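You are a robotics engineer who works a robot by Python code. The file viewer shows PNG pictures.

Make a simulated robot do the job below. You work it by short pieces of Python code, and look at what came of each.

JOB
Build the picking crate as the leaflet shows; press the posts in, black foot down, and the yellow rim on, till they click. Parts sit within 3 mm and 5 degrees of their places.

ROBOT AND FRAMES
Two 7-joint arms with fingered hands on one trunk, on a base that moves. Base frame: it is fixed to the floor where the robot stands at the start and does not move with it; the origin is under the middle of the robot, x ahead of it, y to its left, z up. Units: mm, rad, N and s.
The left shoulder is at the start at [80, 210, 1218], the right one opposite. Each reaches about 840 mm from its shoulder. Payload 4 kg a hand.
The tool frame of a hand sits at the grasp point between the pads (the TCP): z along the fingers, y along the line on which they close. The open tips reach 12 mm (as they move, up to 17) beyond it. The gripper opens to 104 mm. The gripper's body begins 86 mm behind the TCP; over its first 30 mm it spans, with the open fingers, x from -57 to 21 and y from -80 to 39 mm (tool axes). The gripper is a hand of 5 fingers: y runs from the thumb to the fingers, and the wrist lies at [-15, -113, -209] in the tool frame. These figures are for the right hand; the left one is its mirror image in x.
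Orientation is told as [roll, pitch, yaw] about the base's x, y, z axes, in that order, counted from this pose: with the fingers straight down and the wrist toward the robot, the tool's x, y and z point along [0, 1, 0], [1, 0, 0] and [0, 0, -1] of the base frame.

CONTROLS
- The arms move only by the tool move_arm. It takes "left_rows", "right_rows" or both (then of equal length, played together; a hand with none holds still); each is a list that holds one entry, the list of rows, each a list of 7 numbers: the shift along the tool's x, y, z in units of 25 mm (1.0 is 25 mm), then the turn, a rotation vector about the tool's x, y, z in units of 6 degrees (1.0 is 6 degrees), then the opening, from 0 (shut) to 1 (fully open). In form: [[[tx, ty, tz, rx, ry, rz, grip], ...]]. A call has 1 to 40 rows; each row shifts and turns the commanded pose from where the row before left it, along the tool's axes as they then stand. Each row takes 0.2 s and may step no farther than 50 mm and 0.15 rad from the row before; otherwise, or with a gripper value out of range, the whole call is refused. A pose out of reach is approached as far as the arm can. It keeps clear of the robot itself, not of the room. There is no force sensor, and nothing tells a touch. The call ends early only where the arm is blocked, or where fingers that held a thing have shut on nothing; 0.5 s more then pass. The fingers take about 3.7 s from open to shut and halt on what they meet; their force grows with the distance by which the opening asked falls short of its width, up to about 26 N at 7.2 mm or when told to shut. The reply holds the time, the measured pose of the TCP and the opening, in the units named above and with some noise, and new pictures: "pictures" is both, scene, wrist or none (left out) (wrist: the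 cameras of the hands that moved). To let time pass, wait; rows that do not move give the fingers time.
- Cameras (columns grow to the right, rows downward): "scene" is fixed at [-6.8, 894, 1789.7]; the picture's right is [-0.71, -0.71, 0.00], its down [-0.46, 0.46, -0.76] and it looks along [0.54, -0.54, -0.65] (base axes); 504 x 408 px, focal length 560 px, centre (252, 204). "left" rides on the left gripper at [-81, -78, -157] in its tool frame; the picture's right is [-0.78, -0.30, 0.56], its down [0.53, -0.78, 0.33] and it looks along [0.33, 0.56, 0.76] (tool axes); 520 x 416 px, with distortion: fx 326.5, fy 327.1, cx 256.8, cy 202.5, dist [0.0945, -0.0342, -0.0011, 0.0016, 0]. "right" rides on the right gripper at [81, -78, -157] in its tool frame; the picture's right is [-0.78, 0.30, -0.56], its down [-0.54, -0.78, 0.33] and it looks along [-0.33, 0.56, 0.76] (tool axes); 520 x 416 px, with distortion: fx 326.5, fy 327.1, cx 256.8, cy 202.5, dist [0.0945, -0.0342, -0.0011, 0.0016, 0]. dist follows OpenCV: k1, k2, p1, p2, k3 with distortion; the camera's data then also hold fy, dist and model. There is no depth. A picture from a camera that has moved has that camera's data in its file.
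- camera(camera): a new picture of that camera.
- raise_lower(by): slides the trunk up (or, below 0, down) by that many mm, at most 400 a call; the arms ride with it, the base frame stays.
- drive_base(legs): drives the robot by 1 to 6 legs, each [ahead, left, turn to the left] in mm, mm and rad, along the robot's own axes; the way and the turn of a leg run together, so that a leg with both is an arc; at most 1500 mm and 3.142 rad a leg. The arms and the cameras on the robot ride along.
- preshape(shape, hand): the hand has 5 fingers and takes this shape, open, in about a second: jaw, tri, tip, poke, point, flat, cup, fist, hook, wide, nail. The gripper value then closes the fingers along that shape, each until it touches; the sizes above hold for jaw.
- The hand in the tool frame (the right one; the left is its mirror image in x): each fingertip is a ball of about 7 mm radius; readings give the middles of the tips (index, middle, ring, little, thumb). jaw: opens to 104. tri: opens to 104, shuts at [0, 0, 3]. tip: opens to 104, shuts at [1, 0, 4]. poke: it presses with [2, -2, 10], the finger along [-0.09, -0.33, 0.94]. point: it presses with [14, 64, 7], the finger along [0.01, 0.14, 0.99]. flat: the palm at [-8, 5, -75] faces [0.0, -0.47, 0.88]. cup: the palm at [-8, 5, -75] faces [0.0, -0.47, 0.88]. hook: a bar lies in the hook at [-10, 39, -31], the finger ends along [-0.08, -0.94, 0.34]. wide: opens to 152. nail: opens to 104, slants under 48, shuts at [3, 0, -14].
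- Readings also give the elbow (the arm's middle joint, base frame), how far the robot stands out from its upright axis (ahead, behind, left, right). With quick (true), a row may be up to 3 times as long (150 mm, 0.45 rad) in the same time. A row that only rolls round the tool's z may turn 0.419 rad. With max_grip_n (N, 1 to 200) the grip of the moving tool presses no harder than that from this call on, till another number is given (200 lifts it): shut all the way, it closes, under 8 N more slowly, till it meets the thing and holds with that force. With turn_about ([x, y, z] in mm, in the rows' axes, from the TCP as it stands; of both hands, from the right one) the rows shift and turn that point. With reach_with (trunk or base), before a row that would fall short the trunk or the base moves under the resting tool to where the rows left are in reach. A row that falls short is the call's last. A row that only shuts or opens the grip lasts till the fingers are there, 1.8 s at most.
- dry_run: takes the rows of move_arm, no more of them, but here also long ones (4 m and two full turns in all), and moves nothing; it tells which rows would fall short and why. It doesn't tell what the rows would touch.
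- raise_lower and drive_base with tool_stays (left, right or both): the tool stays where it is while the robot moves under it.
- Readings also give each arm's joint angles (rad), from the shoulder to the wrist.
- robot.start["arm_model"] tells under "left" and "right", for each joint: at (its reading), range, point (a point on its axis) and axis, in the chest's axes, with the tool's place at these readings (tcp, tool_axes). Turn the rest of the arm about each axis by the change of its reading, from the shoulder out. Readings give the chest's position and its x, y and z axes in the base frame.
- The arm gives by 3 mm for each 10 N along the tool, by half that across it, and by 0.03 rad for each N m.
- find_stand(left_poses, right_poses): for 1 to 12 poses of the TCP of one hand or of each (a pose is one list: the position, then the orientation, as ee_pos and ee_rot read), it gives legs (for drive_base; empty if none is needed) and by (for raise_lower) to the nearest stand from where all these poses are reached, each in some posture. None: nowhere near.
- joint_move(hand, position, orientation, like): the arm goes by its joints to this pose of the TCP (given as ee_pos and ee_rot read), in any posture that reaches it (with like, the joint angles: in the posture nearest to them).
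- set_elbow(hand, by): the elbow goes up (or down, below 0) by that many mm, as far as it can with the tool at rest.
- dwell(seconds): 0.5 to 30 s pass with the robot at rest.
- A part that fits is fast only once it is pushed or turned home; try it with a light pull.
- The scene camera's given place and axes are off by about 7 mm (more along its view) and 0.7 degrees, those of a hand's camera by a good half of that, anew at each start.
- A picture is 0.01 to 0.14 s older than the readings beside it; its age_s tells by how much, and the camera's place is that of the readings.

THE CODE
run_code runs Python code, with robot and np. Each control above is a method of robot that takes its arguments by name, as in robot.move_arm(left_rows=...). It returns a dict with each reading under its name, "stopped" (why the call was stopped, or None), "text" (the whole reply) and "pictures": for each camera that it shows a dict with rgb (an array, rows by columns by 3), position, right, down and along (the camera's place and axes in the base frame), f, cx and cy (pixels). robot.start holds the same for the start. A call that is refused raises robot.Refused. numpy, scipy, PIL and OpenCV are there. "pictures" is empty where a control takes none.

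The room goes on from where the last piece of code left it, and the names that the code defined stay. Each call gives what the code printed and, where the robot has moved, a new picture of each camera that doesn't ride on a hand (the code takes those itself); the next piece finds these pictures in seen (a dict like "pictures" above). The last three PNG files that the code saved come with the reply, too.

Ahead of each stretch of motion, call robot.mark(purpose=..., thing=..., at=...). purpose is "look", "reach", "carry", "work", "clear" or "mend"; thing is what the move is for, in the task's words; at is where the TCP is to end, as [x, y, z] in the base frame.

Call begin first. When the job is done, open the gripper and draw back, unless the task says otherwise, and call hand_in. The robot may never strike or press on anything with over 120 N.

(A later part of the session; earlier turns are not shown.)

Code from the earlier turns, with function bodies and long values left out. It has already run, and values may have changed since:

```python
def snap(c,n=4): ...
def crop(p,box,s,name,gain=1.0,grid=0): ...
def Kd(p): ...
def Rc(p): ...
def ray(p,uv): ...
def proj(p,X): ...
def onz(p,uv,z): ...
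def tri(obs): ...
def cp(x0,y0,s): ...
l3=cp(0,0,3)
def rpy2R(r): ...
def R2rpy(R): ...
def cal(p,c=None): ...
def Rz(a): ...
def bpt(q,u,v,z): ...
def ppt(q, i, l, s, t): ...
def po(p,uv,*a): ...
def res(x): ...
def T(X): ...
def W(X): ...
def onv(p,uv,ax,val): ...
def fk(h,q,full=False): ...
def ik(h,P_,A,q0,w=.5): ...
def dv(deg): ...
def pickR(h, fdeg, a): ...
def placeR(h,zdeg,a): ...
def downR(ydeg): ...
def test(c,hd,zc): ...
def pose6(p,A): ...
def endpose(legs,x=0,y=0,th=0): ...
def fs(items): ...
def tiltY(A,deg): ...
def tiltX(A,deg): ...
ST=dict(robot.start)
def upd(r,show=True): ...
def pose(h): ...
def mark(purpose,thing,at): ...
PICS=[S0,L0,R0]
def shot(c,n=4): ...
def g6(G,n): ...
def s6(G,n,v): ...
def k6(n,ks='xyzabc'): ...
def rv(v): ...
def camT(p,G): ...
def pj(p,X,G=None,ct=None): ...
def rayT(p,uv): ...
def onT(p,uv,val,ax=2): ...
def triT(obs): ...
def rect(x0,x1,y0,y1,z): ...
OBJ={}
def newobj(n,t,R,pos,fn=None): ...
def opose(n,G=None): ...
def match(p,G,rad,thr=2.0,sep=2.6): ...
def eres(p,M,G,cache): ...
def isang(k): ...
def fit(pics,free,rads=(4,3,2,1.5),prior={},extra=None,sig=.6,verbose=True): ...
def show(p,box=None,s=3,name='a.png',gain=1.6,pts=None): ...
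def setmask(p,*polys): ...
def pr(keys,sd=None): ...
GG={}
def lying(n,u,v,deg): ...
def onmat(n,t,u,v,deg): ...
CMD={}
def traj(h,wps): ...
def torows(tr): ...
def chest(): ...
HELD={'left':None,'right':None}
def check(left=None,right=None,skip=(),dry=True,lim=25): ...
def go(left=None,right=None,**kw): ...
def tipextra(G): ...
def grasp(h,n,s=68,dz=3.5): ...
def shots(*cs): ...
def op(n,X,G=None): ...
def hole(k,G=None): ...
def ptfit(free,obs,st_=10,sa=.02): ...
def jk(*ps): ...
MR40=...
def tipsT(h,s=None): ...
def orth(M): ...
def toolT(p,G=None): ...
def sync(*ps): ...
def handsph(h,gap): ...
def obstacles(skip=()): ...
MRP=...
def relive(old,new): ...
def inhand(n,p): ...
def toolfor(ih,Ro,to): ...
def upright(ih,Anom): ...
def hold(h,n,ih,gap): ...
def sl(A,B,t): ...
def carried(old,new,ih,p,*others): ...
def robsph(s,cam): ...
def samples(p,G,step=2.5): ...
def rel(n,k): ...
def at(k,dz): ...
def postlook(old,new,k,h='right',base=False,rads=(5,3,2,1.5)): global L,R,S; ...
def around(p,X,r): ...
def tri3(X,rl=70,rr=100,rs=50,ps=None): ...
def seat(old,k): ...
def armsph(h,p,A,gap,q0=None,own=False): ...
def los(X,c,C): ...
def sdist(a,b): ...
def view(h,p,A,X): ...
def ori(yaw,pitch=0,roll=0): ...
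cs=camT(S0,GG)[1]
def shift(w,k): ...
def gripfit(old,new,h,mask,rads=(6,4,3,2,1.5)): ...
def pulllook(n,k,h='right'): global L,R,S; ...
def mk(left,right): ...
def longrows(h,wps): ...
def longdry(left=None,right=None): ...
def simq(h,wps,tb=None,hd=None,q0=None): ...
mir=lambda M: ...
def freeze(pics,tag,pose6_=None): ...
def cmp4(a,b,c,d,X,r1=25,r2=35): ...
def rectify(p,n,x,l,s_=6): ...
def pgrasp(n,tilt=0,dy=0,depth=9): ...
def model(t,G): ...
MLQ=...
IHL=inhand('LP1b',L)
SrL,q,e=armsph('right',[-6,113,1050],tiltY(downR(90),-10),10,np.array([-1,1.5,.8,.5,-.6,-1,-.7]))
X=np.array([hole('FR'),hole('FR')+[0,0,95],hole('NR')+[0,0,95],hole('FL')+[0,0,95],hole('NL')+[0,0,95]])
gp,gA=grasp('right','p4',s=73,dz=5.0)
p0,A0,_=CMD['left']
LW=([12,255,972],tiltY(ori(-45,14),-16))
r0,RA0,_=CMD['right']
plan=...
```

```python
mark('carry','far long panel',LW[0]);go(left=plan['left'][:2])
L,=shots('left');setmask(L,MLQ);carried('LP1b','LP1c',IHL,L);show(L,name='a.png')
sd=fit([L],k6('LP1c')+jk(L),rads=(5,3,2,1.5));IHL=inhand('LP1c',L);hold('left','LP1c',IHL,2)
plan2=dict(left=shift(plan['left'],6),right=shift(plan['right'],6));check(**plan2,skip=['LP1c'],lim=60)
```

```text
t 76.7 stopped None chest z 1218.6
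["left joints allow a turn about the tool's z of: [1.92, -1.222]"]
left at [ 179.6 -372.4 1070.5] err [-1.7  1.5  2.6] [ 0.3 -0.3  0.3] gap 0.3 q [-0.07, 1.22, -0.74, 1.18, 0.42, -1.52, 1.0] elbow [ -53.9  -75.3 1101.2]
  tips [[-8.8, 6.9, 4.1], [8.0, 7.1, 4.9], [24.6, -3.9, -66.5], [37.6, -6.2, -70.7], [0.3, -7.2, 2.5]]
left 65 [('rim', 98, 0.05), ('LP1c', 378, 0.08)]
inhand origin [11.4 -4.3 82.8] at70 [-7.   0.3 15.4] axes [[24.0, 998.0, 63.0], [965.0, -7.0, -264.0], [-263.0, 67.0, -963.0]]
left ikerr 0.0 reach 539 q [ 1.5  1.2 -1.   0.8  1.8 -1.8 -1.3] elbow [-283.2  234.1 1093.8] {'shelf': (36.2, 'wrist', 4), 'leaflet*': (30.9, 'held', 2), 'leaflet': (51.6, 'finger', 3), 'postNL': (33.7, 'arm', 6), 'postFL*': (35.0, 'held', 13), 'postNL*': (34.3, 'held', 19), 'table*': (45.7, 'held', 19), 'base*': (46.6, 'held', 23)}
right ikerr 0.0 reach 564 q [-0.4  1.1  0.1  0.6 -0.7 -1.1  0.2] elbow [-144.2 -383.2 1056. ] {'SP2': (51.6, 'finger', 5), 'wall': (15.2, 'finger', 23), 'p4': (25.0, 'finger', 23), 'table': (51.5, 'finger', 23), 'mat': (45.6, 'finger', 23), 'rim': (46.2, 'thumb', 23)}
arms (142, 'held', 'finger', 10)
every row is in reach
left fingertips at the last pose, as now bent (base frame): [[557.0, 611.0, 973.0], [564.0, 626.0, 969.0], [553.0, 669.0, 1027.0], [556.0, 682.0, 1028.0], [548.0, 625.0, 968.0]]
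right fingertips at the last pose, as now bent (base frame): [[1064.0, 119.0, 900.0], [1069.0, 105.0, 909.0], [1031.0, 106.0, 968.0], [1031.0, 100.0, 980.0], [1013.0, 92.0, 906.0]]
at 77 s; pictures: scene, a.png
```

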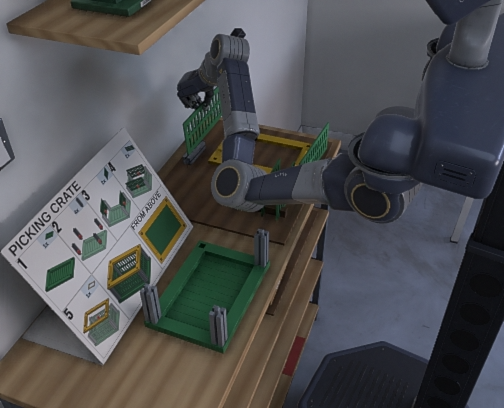

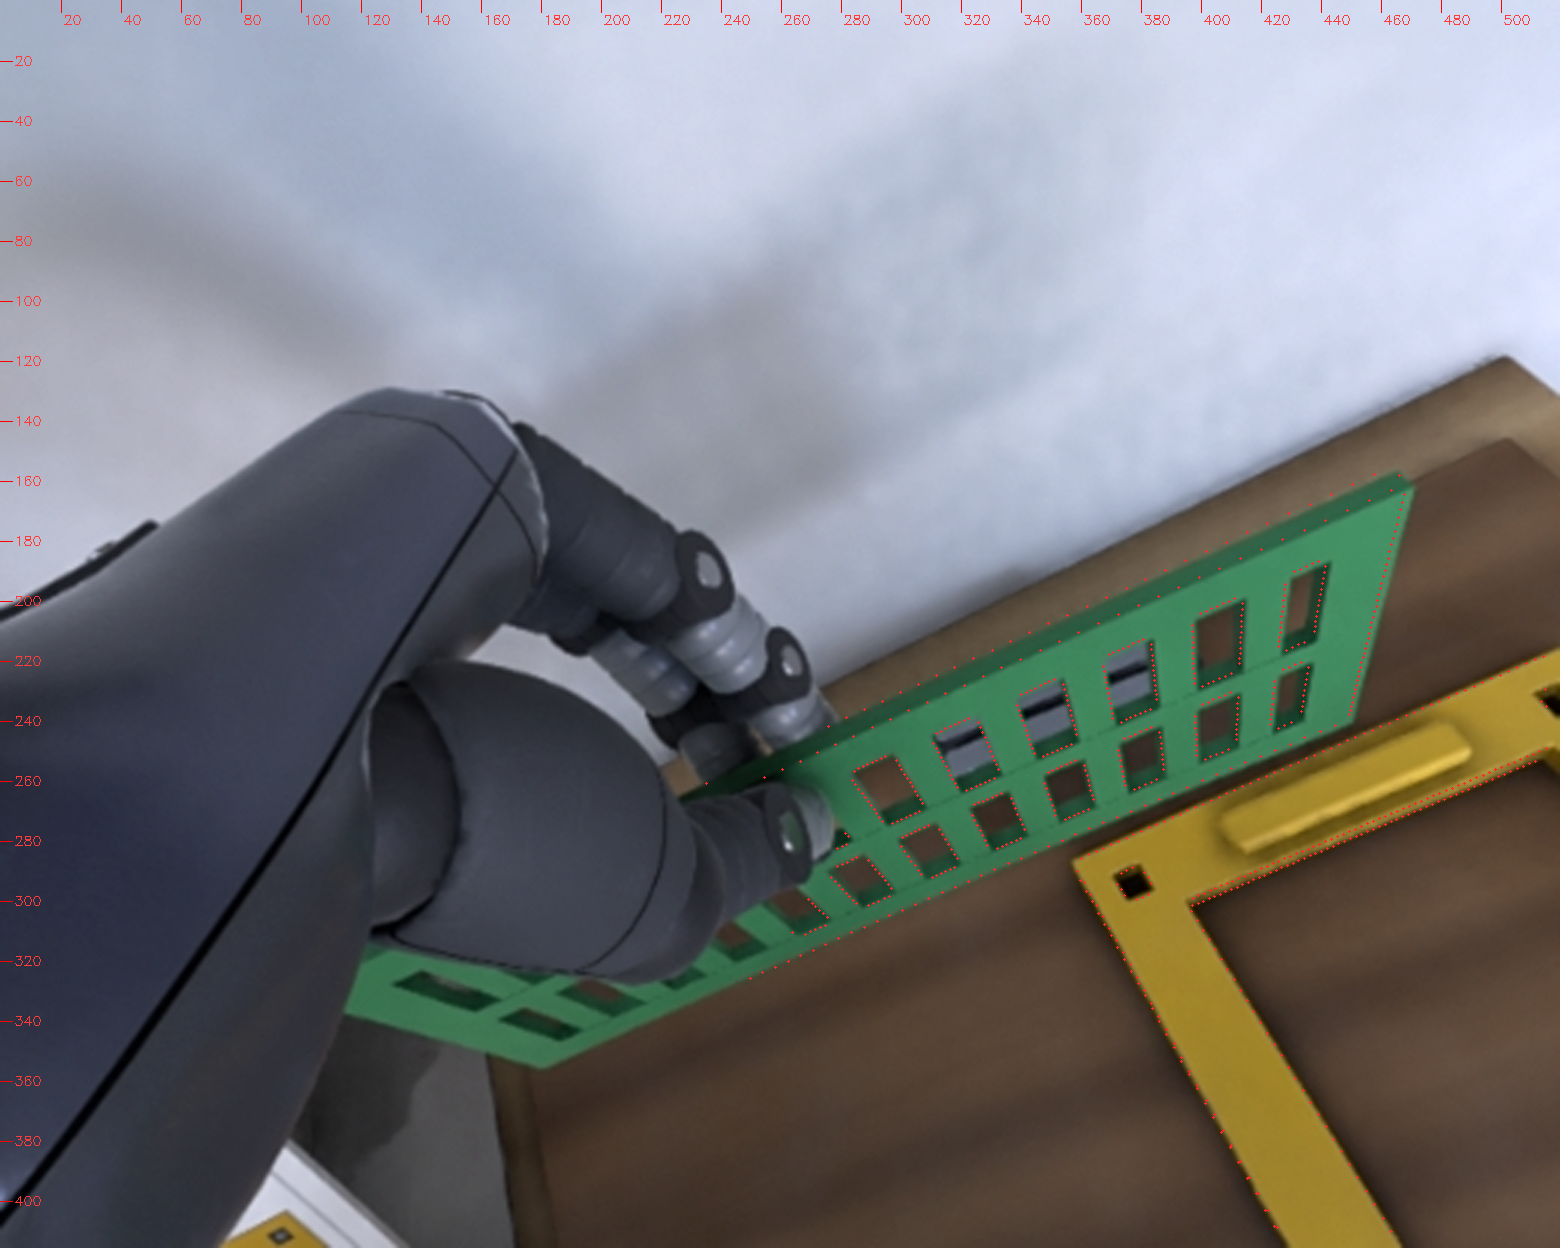

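```python
mark('reach','fourth post',gp);go(**plan2)
S,L,R=shots('scene','left','right');setmask(L,MLQ);setmask(R,MR40);carried('LP1c','LP1d',IHL,L,S,R)
fr=jk(L,R)+k6('base','xyc')+k6('LP1d')+k6('p4','xyc');sd=fit([S,L,R],fr,rads=(5,4,3,2,1.5),prior={k:(GG[k],.005 if isang(k) else .5) for k in k6('p4','xyc')});pr(fr,sd);sync(R);IHL=inhand('LP1d',L)
show(L,name='a.png');show(R,name='b.png',pts=tipsT('right'));
```

```text
t 82.6 stopped None chest z 1217.7
["left joints allow a turn about the tool's z of: [0.349, -3.84]", "right joints allow a turn about the tool's z of: [0.524, -0.873]"]
left at [ 10.4 257.1 971. ] err [-1.6  2.1 -1. ] [-0.1 -0.2  0.1] gap 0.0 q [1.4, 1.06, -0.6, 0.84, 1.49, -1.94, -1.24] elbow [-260.3  211.9 1054.1]
  tips [[-8.3, 8.1, 5.3], [10.1, 6.2, 3.8], [24.6, -3.9, -66.5], [37.6, -6.2, -70.7], [-0.6, -7.3, 3.0]]
right at [ 258.7 -409.5  907.9] err [ 1.2  4.1 -0.5] [-0.1  0.  -0.1] gap 39.7 q [-0.44, 1.05, 0.18, 0.61, -0.78, -1.12, 0.17] elbow [-147.2 -369.3 1054. ]
  tips [[9.1, 25.9, 4.4], [-8.1, 27.1, 4.5], [-25.0, -7.3, -55.4], [-35.6, -9.1, -62.3], [-0.5, -28.3, 3.5]]
scene 66 [('base', 149, 0.11), ('postFL', 37, 0.09), ('postNL', 13, 0.2), ('postNR', 16, 0.25), ('rim', 77, 0.11), ('LP1d', 2, 0.92), ('LP2', 12, 0.06), ('SP1', 10, 0.17), ('SP2', 1, 0.42)]
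left 67 [('base', 230, 0.18), ('postFL', 197, 0.11), ('postNL', 109, 0.22), ('LP1d', 166, 0.56)]
right 68 [('p4', 151, 0.06), ('rim', 64, 0.11)]
j67.x 0.87±0.35, j67.y 0.03±0.23, j67.z -1.80±0.22, j67.a -0.00±0.03, j67.b -0.01±0.04, j67.c 0.07±0.06, j68.x 0.00±0.27, j68.y 0.38±0.39, j68.z 0.18±0.35, j68.a 0.00±0.08, j68.b 0.01±0.08, j68.c 0.02±0.05, base.x -6.16±0.15, base.y -2.15±0.18, base.c 0.11±0.06, LP1d.x 10.72±0.34, LP1d.y 241.46±0.29, LP1d.z 898.38±0.40, LP1d.a 1.94±0.18, LP1d.b -0.34±0.15, LP1d.c -0.32±0.17, p4.x 256.92±0.14, p4.y -448.96±0.22, p4.c -91.59±0.11
sync right [2.2 2.4 0. ] [-0.1 -0.2 -0.1]
inhand origin [10.8 -7.9 72.2] at70 [-9.3 -1.8  5.5] axes [[19.0, 996.0, 85.0], [958.0, 6.0, -288.0], [-288.0, 87.0, -954.0]]
at 83 s; pictures: scene, a.png, b.png
```

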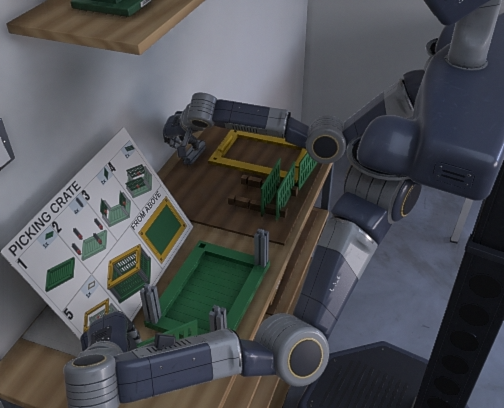

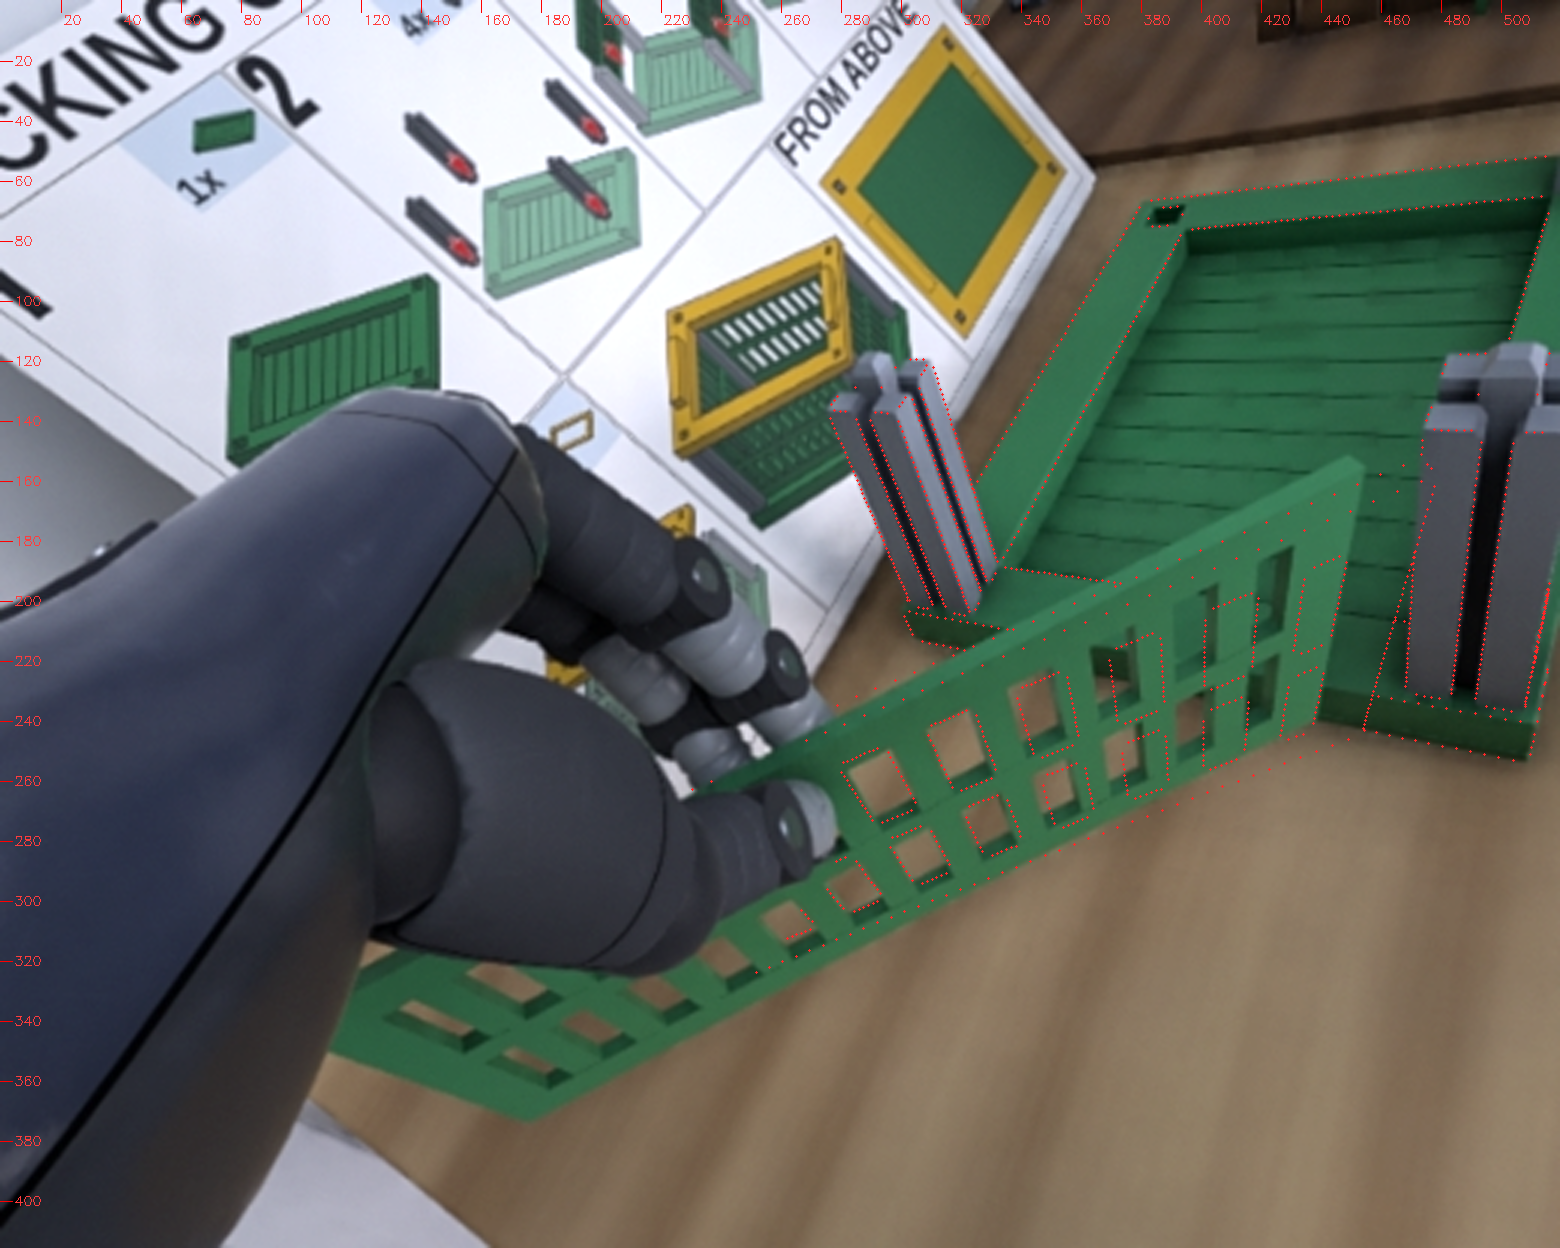

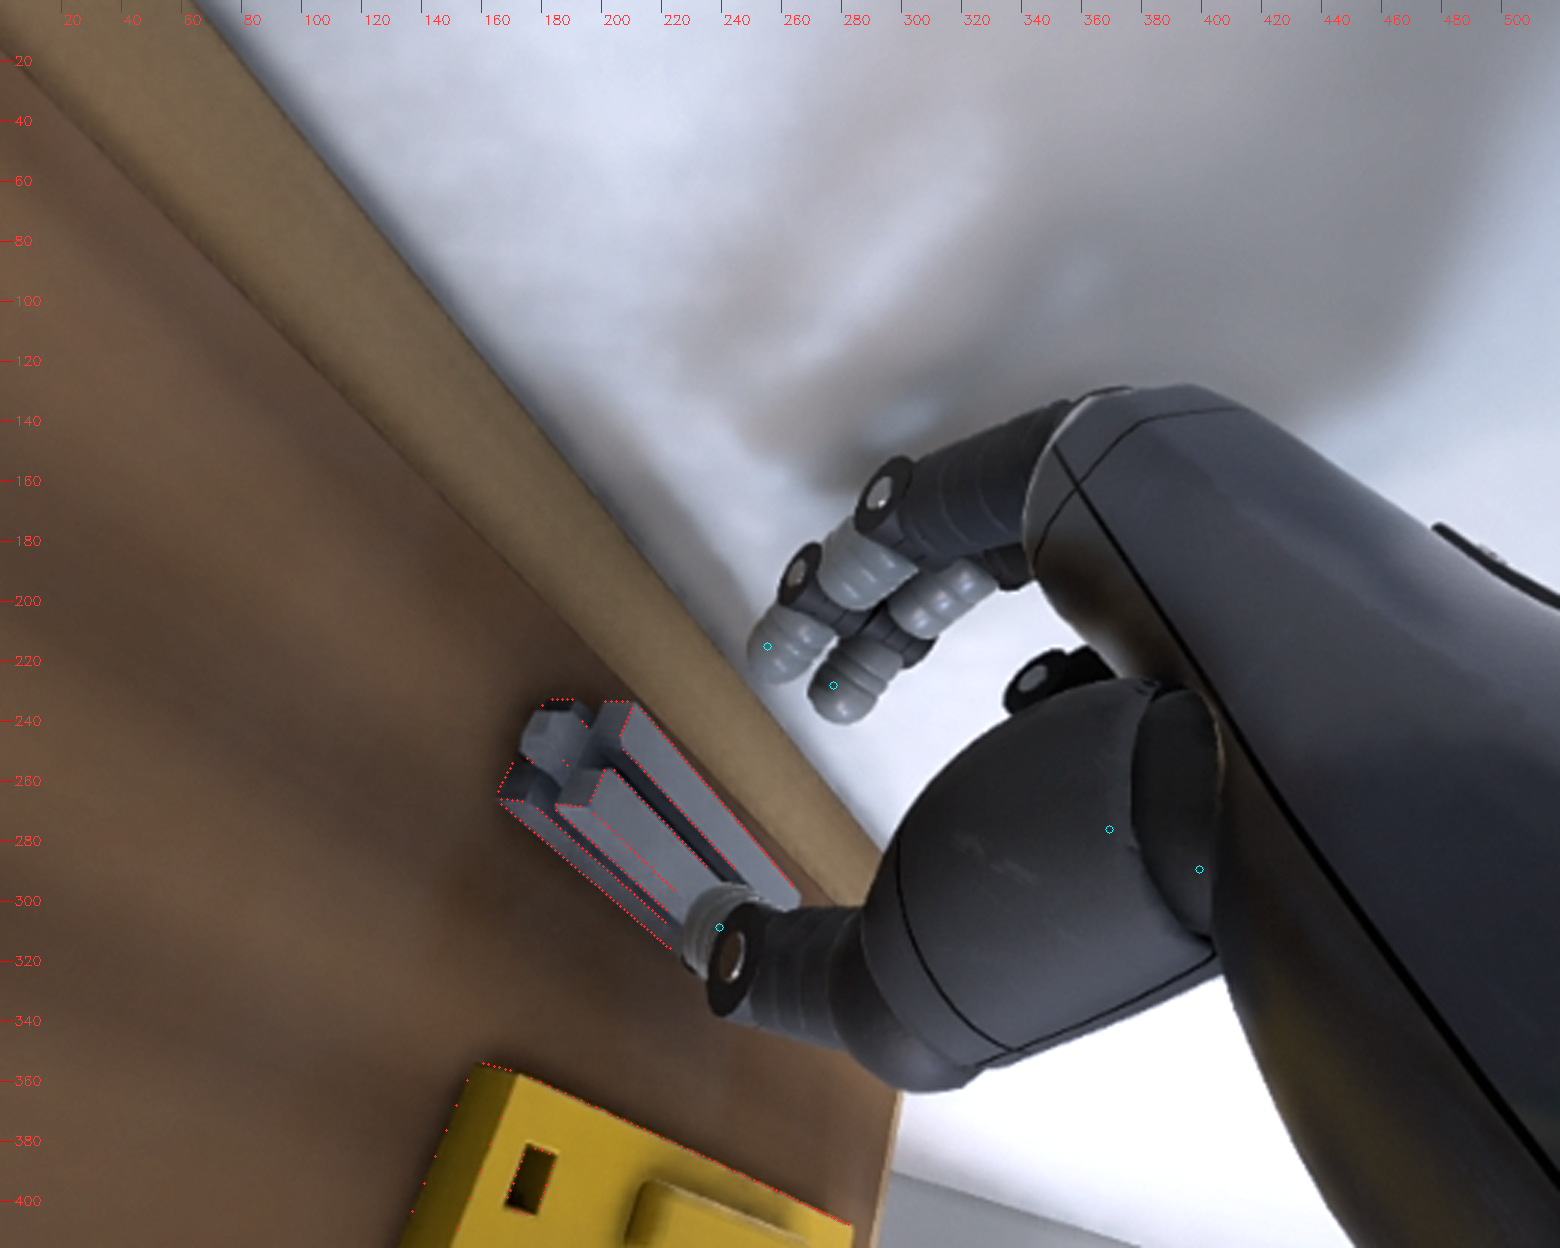

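```python
def panelinit(n,p,a,b,c,side=-1):
    l=GG[OBJ[n]['t']+'l'];ptfit(k6(n),[(p,n,[-2,side*l,90],l3(*a)),(p,n,[-2,side*l,0],l3(*b)),(p,n,[-2,-side*l,0],l3(*c))],st_=10,sa=.1)
def gpos(ih): return ih[0].T@(np.array([0,0,3.5])-ih[1])
s6(GG,'LP1d',list(toolT(L)[0]+toolT(L)[1]@[11.4,-4.3,82.8])+[0,0,0])
panelinit('LP1d',L,(1364,468),(1317,722),(528,1123))
sd=fit([L],k6('LP1d')+jk(L),rads=(3,2,1.5));IHL=inhand('LP1d',L);print(gpos(IHL));print(gpos(inhand('LP1c',PICS[65])),gpos(inhand('LP1b',PICS[64])));print(np.round(opose('LP1d')[0]*100))
show(L,name='a.png');
```

```text
ptfit [-0.   0.1  0.1 -0.1 -0.  -0. ]
LP1d.x 13.72, LP1d.y 240.76, LP1d.z 888.27, LP1d.a 3.31, LP1d.b 1.10, LP1d.c 5.14
left 67 [('base', 242, 0.18), ('postFL', 197, 0.11), ('postNL', 121, 0.2), ('LP1d', 392, 0.1)]
inhand origin [15.1 -7.5 82.2] at70 [-6.   0.6 15.9] axes [[120.0, 989.0, 83.0], [946.0, -89.0, -312.0], [-302.0, 116.0, -946.0]]
[-0.9  9.6 79.9]
inhand origin [11.4 -4.3 82.8] at70 [-7.   0.3 15.4] axes [[24.0, 998.0, 63.0], [965.0, -7.0, -264.0], [-263.0, 67.0, -963.0]]
inhand origin [11.7 -4.3 82.6] at70 [-6.8  0.3 15.2] axes [[35.0, 998.0, 59.0], [964.0, -18.0, -265.0], [-263.0, 66.0, -962.0]]
[-0.9  9.9 79.6] [-0.7  9.6 79.5]
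[[ 76.  63. -12.]
 [-63.  77.   7.]
 [ 14.   2.  99.]]
at 83 s; pictures: a.png
```

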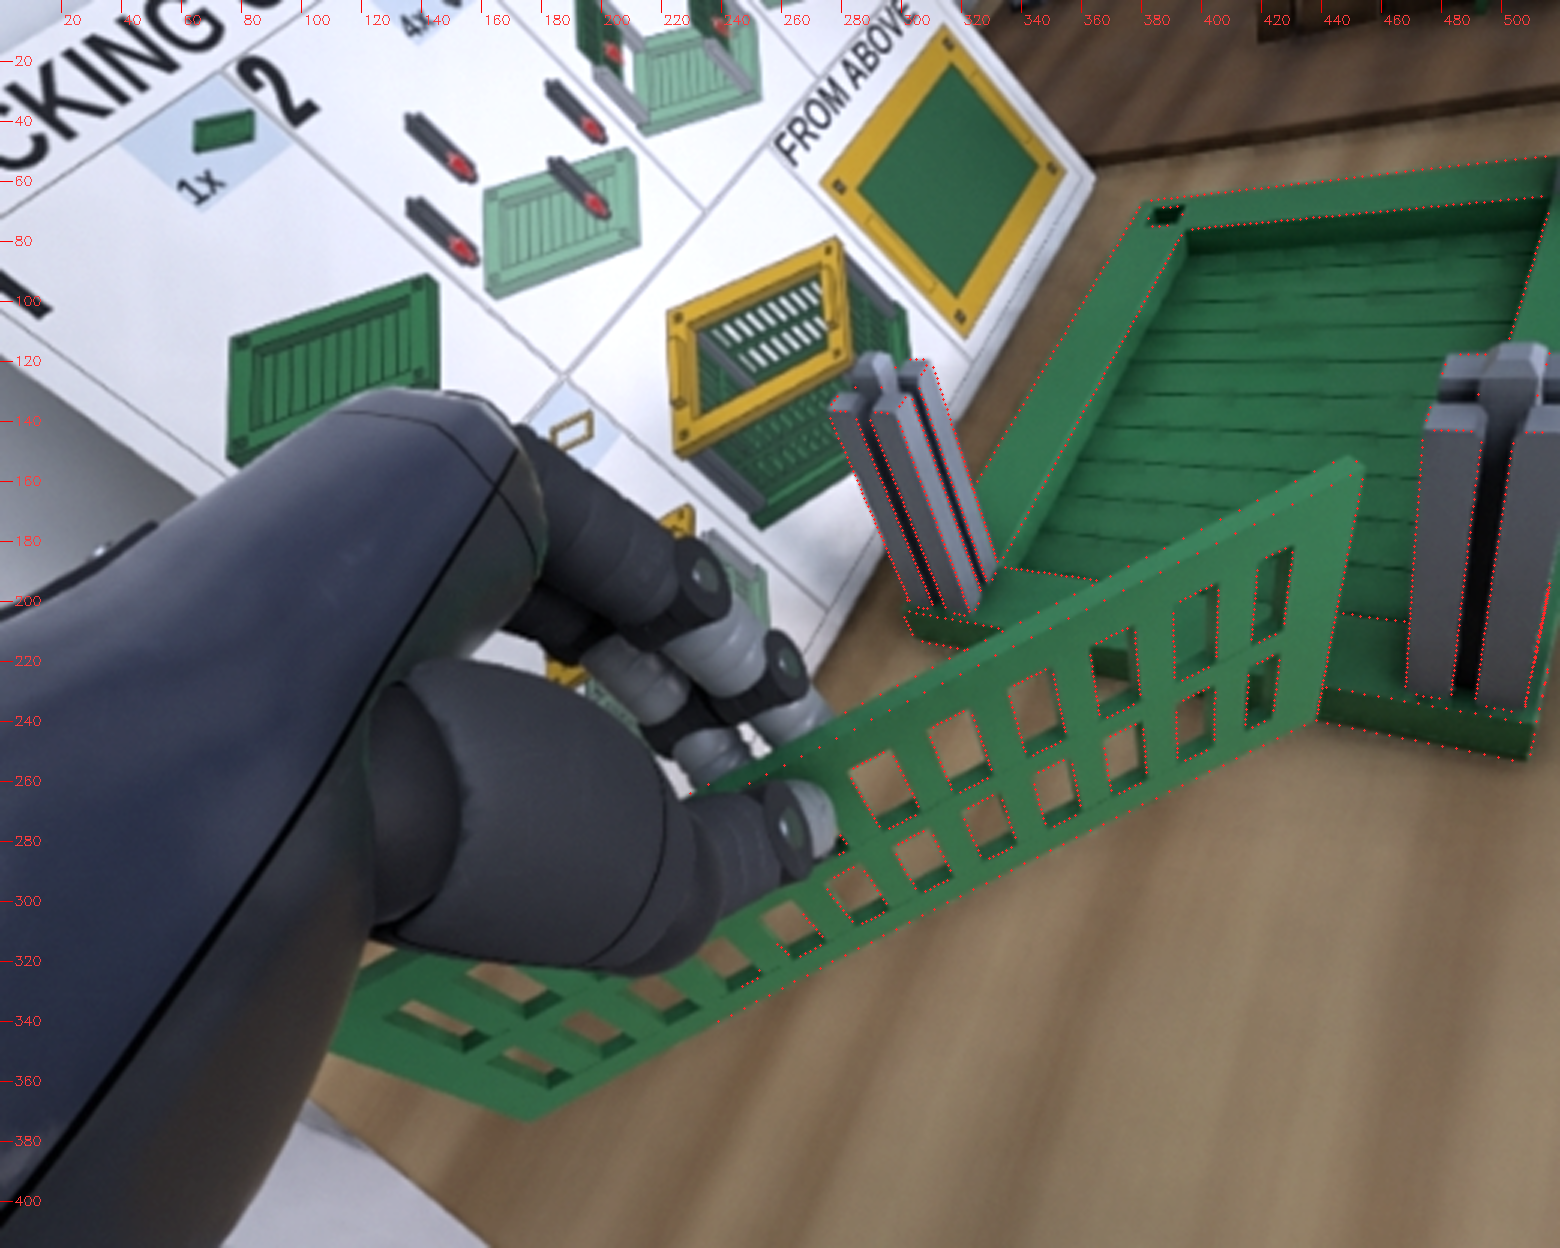

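```python
hold('left','LP1d',IHL,2)
gp,gA=grasp('right','p4',s=73,dz=5.0)
plan=dict(right=[(2,gp+[0,2,18],gA,.37),(5,gp,gA,.36),(6,gp,gA,0)])
check(**plan,dry=False,skip=['LP1d'])
go(**plan,max_grip_n=12)
R,IH=gripfit('p4','p4b','right',MRP)
show(R,(130,130,390,370),5,name='b.png');
```

```text
right ikerr 0.0 reach 571 q [-0.4  1.   0.2  0.5 -0.8 -1.   0.2] elbow [-149.2 -379.  1046.8] {'wall': (13.1, 'finger', 0), 'p4': (-8.0, 'thumb', 6), 'mat': (3.6, 'finger', 6), 'table': (9.5, 'finger', 6), 'rim': (19.4, 'thumb', 5)}
arms (376, 'arm', 'arm', 0)
t 85.7 stopped None chest z 1217.7
["right joints allow a turn about the tool's z of: [0.524, -0.873]"]
right at [ 255.9 -422.9  866.8] err [-1.8 -1.3  0.4] [-0.1  0.  -0.1] gap 18.7 q [-0.41, 1.0, 0.17, 0.56, -0.79, -1.03, 0.22] elbow [-153.2 -379.5 1040.8]
  tips [[8.8, 17.6, 3.7], [-7.9, 16.5, 3.7], [-25.1, -6.9, -59.9], [-35.8, -8.0, -66.6], [-0.1, -17.1, 2.8]]
right 69 [('rim', 52, 0.14)]
right 69 [('p4b', 85, 0.08), ('rim', 52, 0.13)]
p4b.x 252.00±0.94, p4b.y -493.35±0.81, p4b.z 861.70±0.96, p4b.a 0.10±0.56, p4b.b -0.17±0.40, p4b.c -1.50±0.57, j69.x -0.39±0.26, j69.y -0.07±0.57, j69.z 0.02±0.41, j69.a 0.01±0.08, j69.b 0.01±0.08, j69.c -0.07±0.06
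sync right [-0.9  1.1  0.8] [-0. -0. -0.]
inhand origin [-60.4  -2.7  41.3] at70 [ 0.1 -0.9  6.1] axes [[24.0, -1000.0, -11.0], [-502.0, -2.0, -865.0], [865.0, 26.0, -502.0]]
at 86 s; pictures: scene, b.png
```

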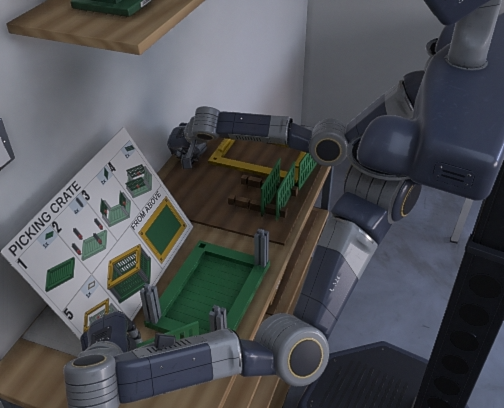

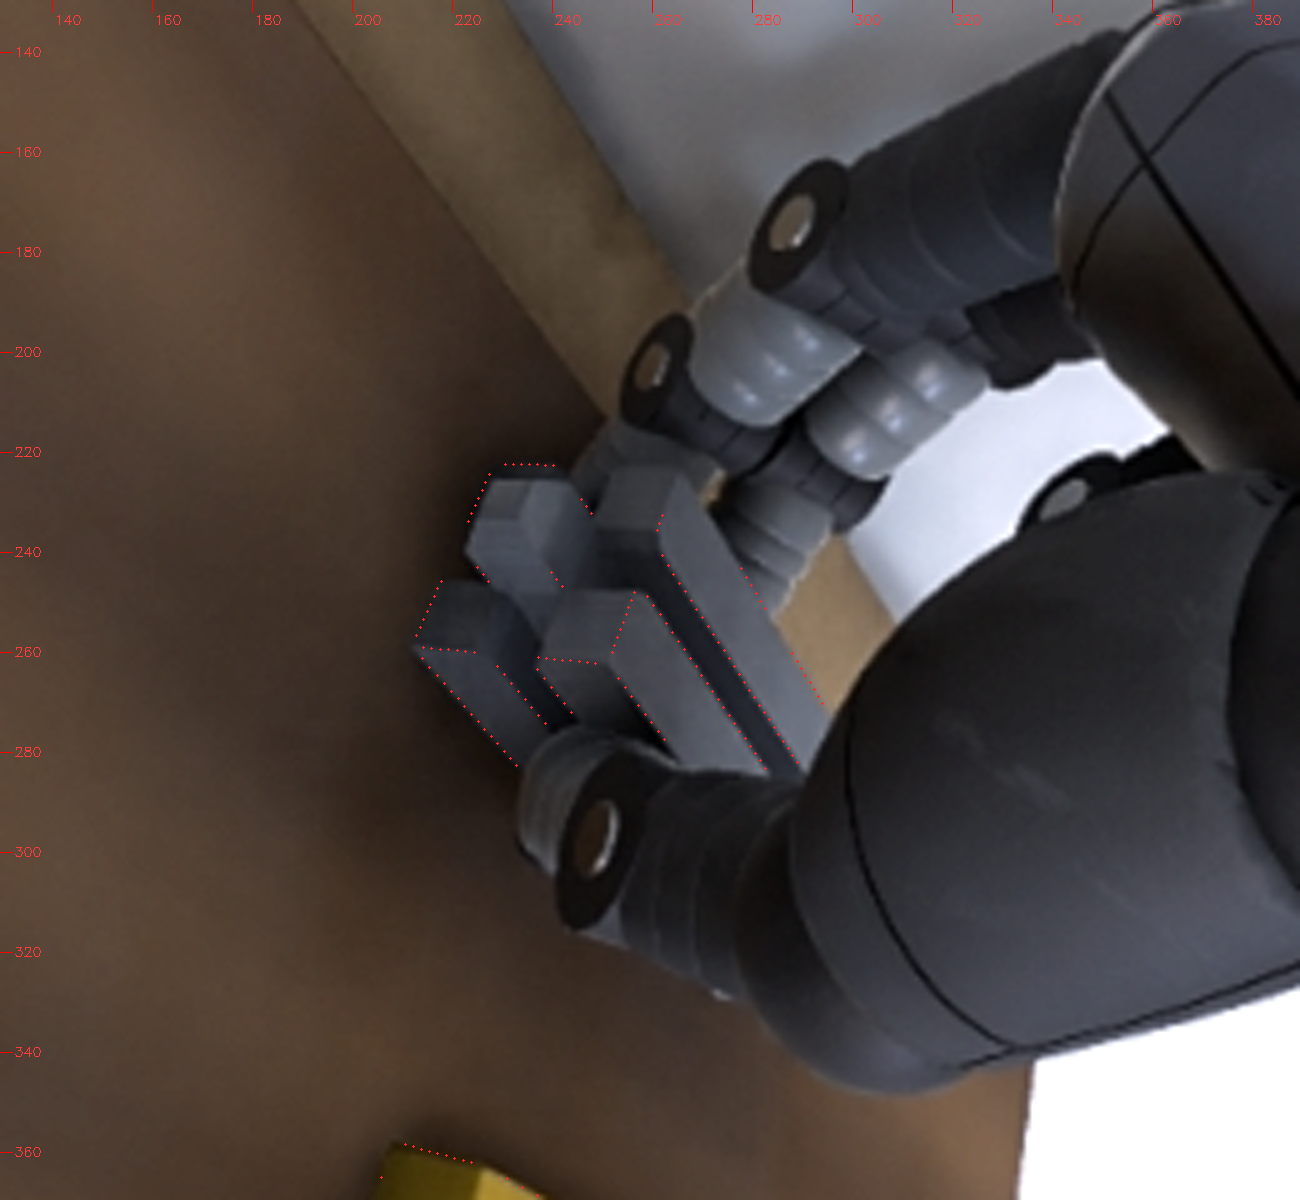

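```python
hold('right','p4b',IH,19)
Ro=upright(IH,placeR('right',90,30));hp,hA=at('FR',22)
p0,A0,_=CMD['right']
plan=dict(right=[(2,p0+[-3,2,30],A0,0),(5,p0+[-40,35,110],sl(A0,hA,.17),0),(11,[100,-210,1010],sl(A0,hA,.66),0),(16,hp+[0,-6,18],hA,0),(18,hp,hA,0)])
check(right=plan['right']+[(22,*at('FR',-7),0)],skip=['p4b','LP1d'],lim=80)
```

```text
right ikerr 0.0 reach 570 q [-1.1  0.4  0.8  1.5  0.6 -0.9  0.3] elbow [-334.8 -345.1  939.9] {'table*': (-7.4, 'held', 22), 'table': (10.2, 'finger', 0), 'mat*': (-2.7, 'held', 0), 'mat': (4.4, 'finger', 0), 'wall*': (55.1, 'held', 0), 'wall': (21.6, 'finger', 0), 'leaflet': (33.5, 'finger', 22), 'rim*': (32.1, 'held', 0), 'rim': (26.1, 'thumb', 0), 'LP2': (56.6, 'arm', 22), 'SP1': (10.9, 'j7', 22), 'SP2': (12.8, 'wrist', 22), 'rack*': (65.5, 'held', 10), 'leaflet*': (38.0, 'held', 22), 'base*': (-15.0, 'held', 21), 'base': (35.0, 'finger', 22), 'rack': (67.1, 'palm', 22)}
arms (284, 'held', 'held', 22)
every row is in reach
right fingertips at the last pose, as now bent (base frame): [[767.0, 310.0, 930.0], [770.0, 302.0, 915.0], [773.0, 234.0, 932.0], [777.0, 223.0, 926.0], [738.0, 292.0, 922.0]]
at 86 s; pictures: scene
```

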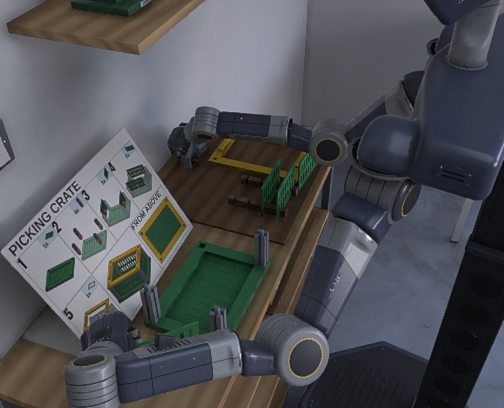

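```python
mark('carry','fourth post',at('FR',0)[0]);go(**plan)
MRP30=[(244,222),(250,205),(262,190),(280,163),(360,128),(400,123),(520,190),(520,416),(440,416),(400,325),(320,354),(290,350),(274,334),(238,316),(230,292),(240,272),(258,273),(268,282),(292,283),(298,268),(283,250),(266,220)]
MASK={'left':MLQ,'right':MRP30}
def postlook(old,new,k,h='right',base=False,rads=(5,3,2,1.5)):
    global S,L,R
    S,L,R=shots('scene','left','right');own=R if h=='right' else L
    carried(old,new,IH,own,S,L,R)
    for q in(S,L,R):q['skip']=['LP1d']
    setmask(L,MASK['left']);setmask(R,MASK['right'])
    sd=fit([R,L,S],k6(new)+jk(R,L),rads=rads);pr(k6(new)+jk(R,L),sd);rel(new,k);inhand(new,own)
postlook('p4b','p4c','FR');tri3(hole('FR')+[0,0,45],rl=60,rr=120,rs=70);show(L,name='c.png',s=2);
```

```text
t 89.7 stopped None chest z 1218.5
["right joints allow a turn about the tool's z of: [2.967, -2.443]"]
right at [  66.6 -122.5  951.7] err [-3.2 -0.1 -1.4] [-0.   0.6  0. ] gap 18.9 q [-1.12, 0.46, 0.83, 1.54, 0.49, -0.99, 0.33] elbow [-331.4 -338.5  945.2]
  tips [[8.8, 17.6, 3.7], [-7.9, 16.5, 3.7], [-24.7, -4.7, -64.7], [-37.2, -5.2, -70.7], [-0.1, -17.1, 2.8]]
right 72 [('base', 187, 0.1), ('postFL', 94, 0.19), ('p4c', 95, 0.07)]
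left 71 [('base', 228, 0.16), ('postFL', 196, 0.12), ('postNL', 121, 0.22), ('p4c', 79, 0.12)]
scene 70 [('base', 147, 0.12), ('postFL', 37, 0.1), ('postNL', 13, 0.19), ('postNR', 16, 0.33), ('p4c', 15, 0.33), ('rim', 49, 0.13), ('LP2', 6, 0.12), ('SP1', 8, 0.17), ('SP2', 1, 0.45)]
p4c.x 67.19±0.19, p4c.y -118.60±0.30, p4c.z 880.31±0.32, p4c.a -0.17±0.23, p4c.b -1.13±0.17, p4c.c 0.79±0.31, j72.x -1.00±0.31, j72.y -0.27±0.19, j72.z 0.46±0.38, j72.a 0.03±0.05, j72.b 0.05±0.05, j72.c 0.08±0.04, j71.x 0.96±0.17, j71.y 0.05±0.14, j71.z -1.92±0.22, j71.a -0.01±0.03, j71.b 0.01±0.04, j71.c 0.10±0.03
p4c shoulder rel hole [-1.8, -1.64, 22.22] tip [-1.66, -1.68, 10.22] lean(u,v) [-0.68, 0.19] yaw 0.78
inhand origin [-60.5  -1.7  40.5] at70 [ 0.1 -1.4  5.5] axes [[-1.0, -1000.0, -11.0], [-499.0, 10.0, -867.0], [867.0, 5.0, -499.0]]
at 90 s; pictures: scene, a.png, b.png, c.png
```

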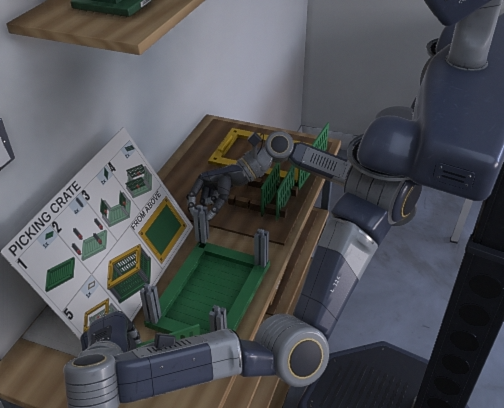

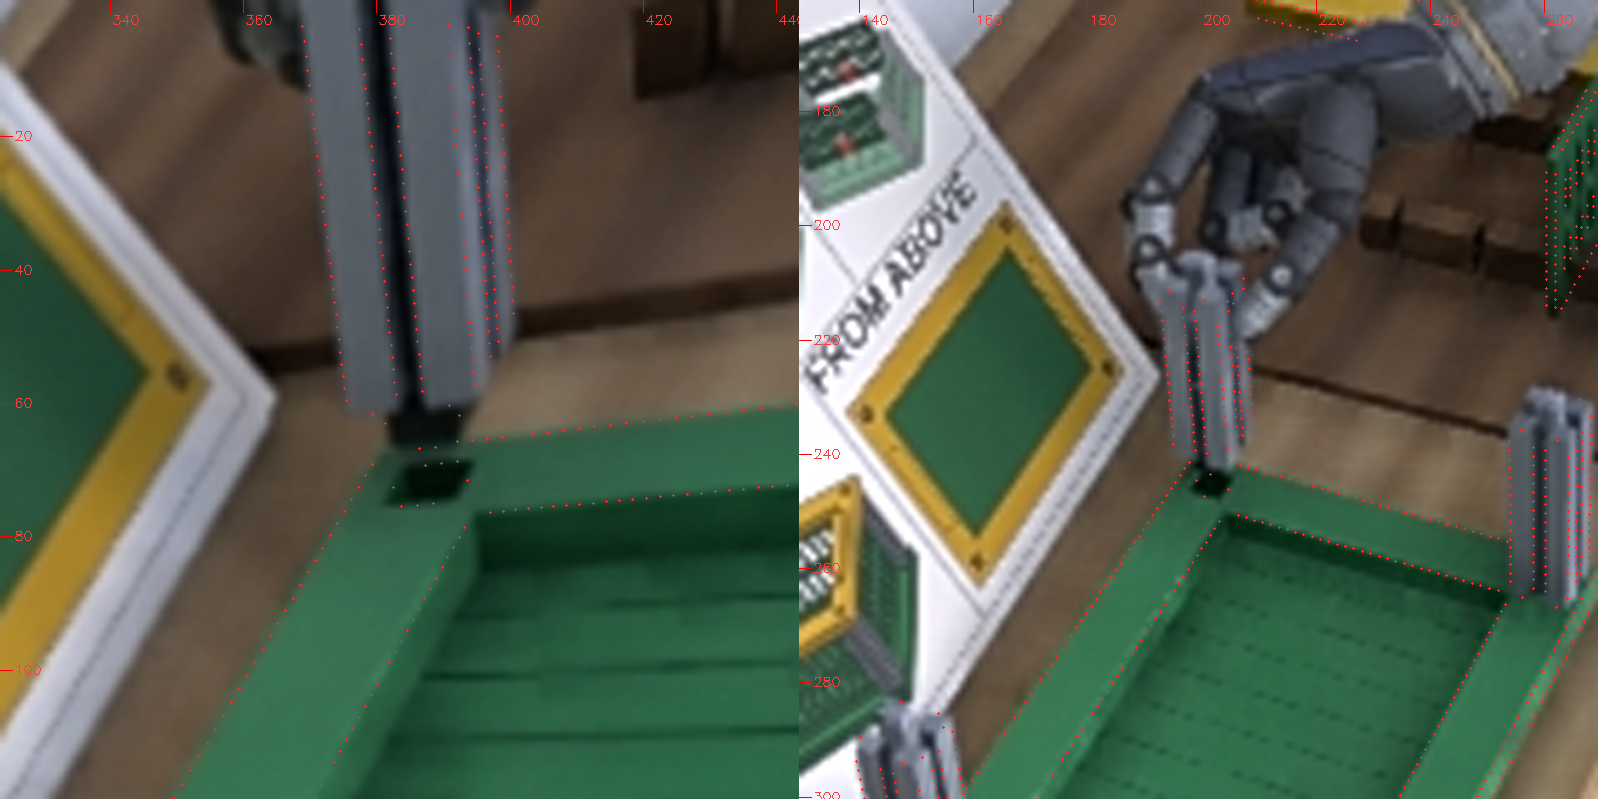

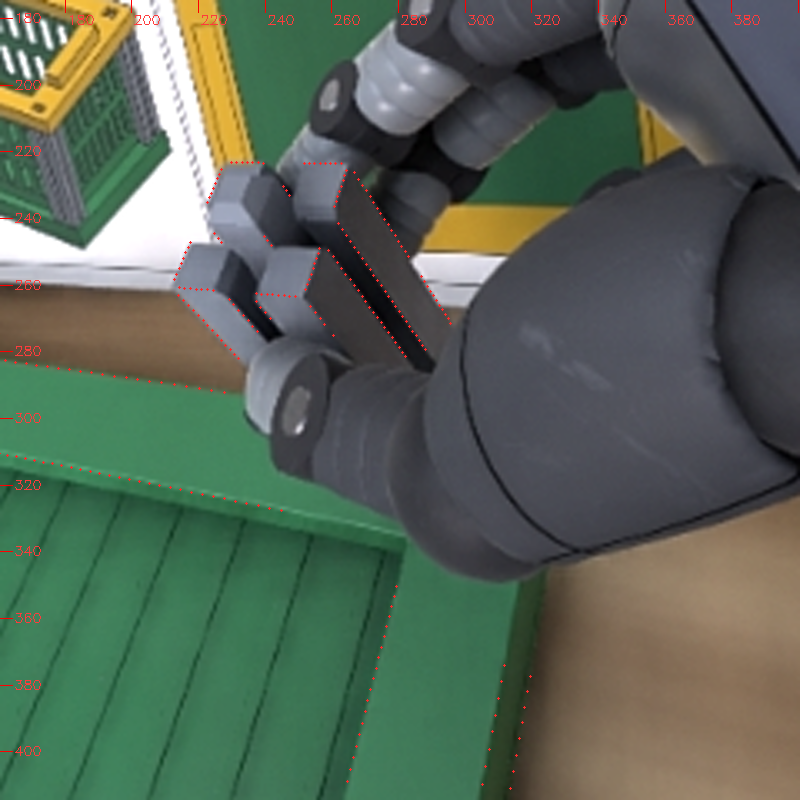

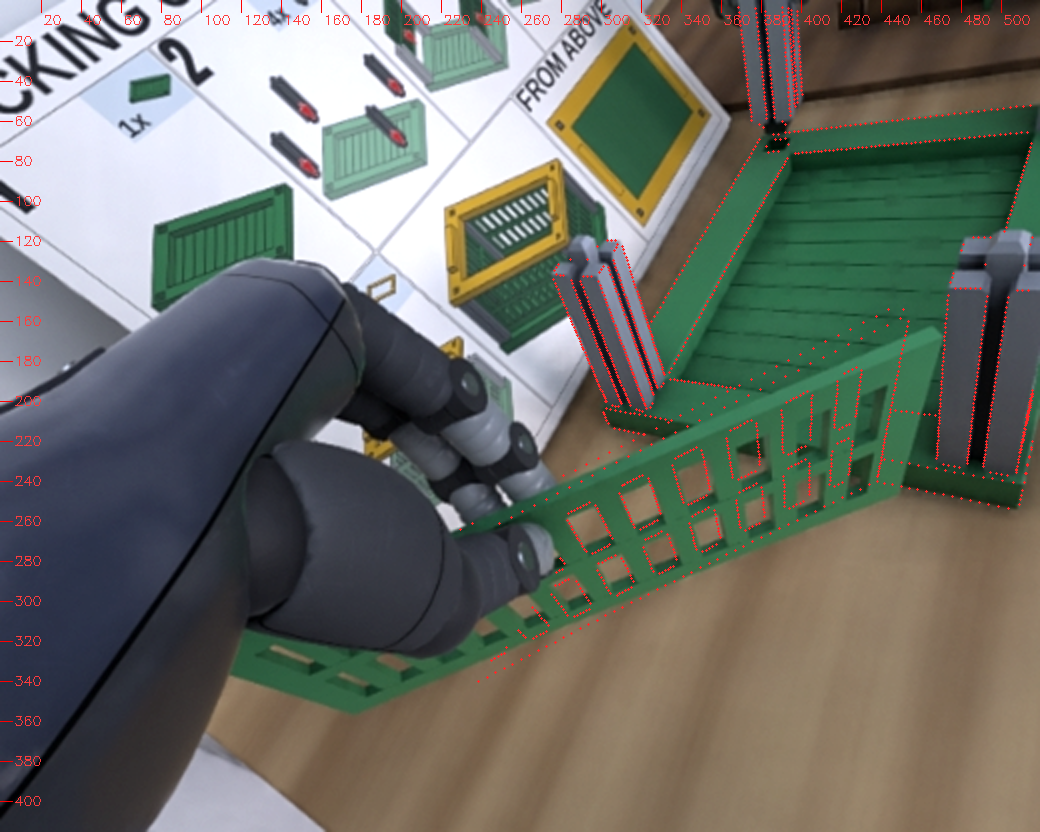

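```python
HOV4=[S,L,R]
IH=inhand('p4c',R);sync(R);Ro=upright(IH,placeR('right',90,30));hold('right','p4c',IH,19)
plan=dict(right=[(2,*at('FR',16),0),(4,*at('FR',10),0),(7,*at('FR',-1),0)])
check(**plan,skip=['p4c','LP1d'],dry=False)
mark('work','fourth post',at('FR',0)[0]);go(**plan)
postlook('p4c','p4d','FR');dz=(opose('p4d')[1]-hole('FR'))[2];Sq,Lq=S,L
if dz<2.5:
    p0,A0,_=CMD['right'];PZ=p0+[0,0,1]
    go(right=[(3,PZ-[0,0,8],A0,0)],max_grip_n=22);IH=inhand('p4d',R)
    postlook('p4d','p4e','FR')
tri3(hole('FR')+[0,0,45],rl=60,rr=120,rs=70);show(L,name='c.png',s=2);print(ST['left_fingertips'])
```

```text
inhand origin [-60.5  -1.7  40.5] at70 [ 0.1 -1.4  5.5] axes [[-1.0, -1000.0, -11.0], [-499.0, 10.0, -867.0], [867.0, 5.0, -499.0]]
sync right [-2.1 -0.9 -0.1] [0.  0.5 0.1]
right ikerr 0.0 reach 419 q [-1.1  0.4  0.8  1.5  0.5 -0.9  0.3] elbow [-333.6 -342.5  942.1] {'table*': (-1.4, 'held', 7), 'base*': (-15.0, 'held', 7), 'SP1': (17.6, 'j7', 7), 'SP2': (20.0, 'wrist', 7)}
arms (284, 'held', 'held', 7)
t 91.6 stopped None chest z 1218.4
["right joints allow a turn about the tool's z of: [2.793, -2.094]"]
right at [  70.1 -123.4  930.8] err [-0.2 -1.5  1.1] [ 0.3 -0.4  0. ] gap 18.9 q [-1.15, 0.45, 0.87, 1.48, 0.52, -0.93, 0.28] elbow [-336.9 -339.6  942.4]
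  tips [[8.8, 17.6, 3.7], [-7.9, 16.5, 3.7], [-24.7, -4.7, -64.7], [-37.2, -5.2, -70.7], [-0.1, -17.1, 2.8]]
right 75 [('base', 191, 0.1), ('postFL', 98, 0.17), ('p4d', 94, 0.07)]
left 74 [('base', 216, 0.15), ('postFL', 196, 0.11), ('postNL', 123, 0.22), ('p4d', 91, 0.12)]
scene 73 [('base', 140, 0.12), ('postFL', 37, 0.11), ('postNL', 13, 0.2), ('postNR', 16, 0.32), ('p4d', 11, 0.17), ('rim', 68, 0.12), ('LP2', 5, 0.17), ('SP1', 8, 0.19)]
p4d.x 69.47±0.20, p4d.y -116.89±0.31, p4d.z 859.19±0.29, p4d.a 0.85±0.22, p4d.b 0.73±0.16, p4d.c -0.14±0.31, j75.x -0.01±0.29, j75.y -0.16±0.16, j75.z 0.42±0.38, j75.a 0.03±0.05, j75.b 0.00±0.05, j75.c 0.03±0.04, j74.x -0.54±0.17, j74.y -1.12±0.14, j74.z -0.55±0.22, j74.a -0.05±0.03, j74.b -0.03±0.04, j74.c -0.05±0.03
p4d shoulder rel hole [0.49, 0.07, 1.11] tip [0.42, 0.3, -10.89] lean(u,v) [0.3, -1.12] yaw -0.16
inhand origin [-59.8  -2.6  41.4] at70 [ 0.3 -1.3  5.7] axes [[12.0, -1000.0, -15.0], [-511.0, 7.0, -859.0], [859.0, 18.0, -511.0]]
t 92.3 stopped None chest z 1217.8
["right joints allow a turn about the tool's z of: [2.793, -2.094]"]
right at [  71.1 -121.9  928.9] err [ 0.8 -0.1  6.2] [ 0.5 -0.8 -0.1] gap 17.6 q [-1.14, 0.44, 0.87, 1.47, 0.54, -0.92, 0.27] elbow [-335.9 -341.5  941.8]
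  tips [[9.1, 16.2, 2.7], [-7.4, 15.5, 3.3], [-24.7, -4.7, -64.7], [-36.9, -4.4, -70.6], [0.5, -16.7, 2.6]]
inhand origin [-59.8  -2.6  41.4] at70 [ 0.3 -1.3  5.7] axes [[12.0, -1000.0, -15.0], [-511.0, 7.0, -859.0], [859.0, 18.0, -511.0]]
right 78 [('base', 194, 0.1), ('postFL', 100, 0.17), ('p4e', 100, 0.07)]
left 77 [('base', 219, 0.15), ('postFL', 196, 0.1), ('postNL', 107, 0.23), ('p4e', 93, 0.13)]
scene 76 [('base', 141, 0.11), ('postFL', 37, 0.1), ('postNL', 14, 0.2), ('postNR', 16, 0.33), ('p4e', 13, 0.21), ('rim', 71, 0.11), ('LP2', 5, 0.15), ('SP1', 7, 0.17)]
p4e.x 69.04±0.20, p4e.y -116.51±0.31, p4e.z 857.87±0.28, p4e.a -1.09±0.22, p4e.b 0.25±0.16, p4e.c -0.02±0.30, j78.x -0.91±0.29, j78.y -0.60±0.15, j78.z -0.34±0.38, j78.a -0.07±0.05, j78.b 0.05±0.05, j78.c 0.11±0.04, j77.x -0.83±0.17, j77.y -0.73±0.15, j77.z -0.84±0.22, j77.a -0.06±0.03, j77.b -0.04±0.04, j77.c -0.04±0.03
p4e shoulder rel hole [0.06, 0.45, -0.22] tip [0.02, 0.52, -12.22] lean(u,v) [0.19, -0.36] yaw -0.26
inhand origin [-59.4  -3.3  39.9] at70 [ 1.4 -1.8  5.2] axes [[16.0, -1000.0, -15.0], [-496.0, 5.0, -868.0], [868.0, 21.0, -496.0]]
[[-7.7, 5.6, 4.8], [9.0, 6.4, 4.1], [24.6, -3.9, -66.5], [37.6, -6.2, -70.7], [-0.2, -8.3, 3.0]]
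at 92 s; pictures: scene, a.png, b.png, c.png
```

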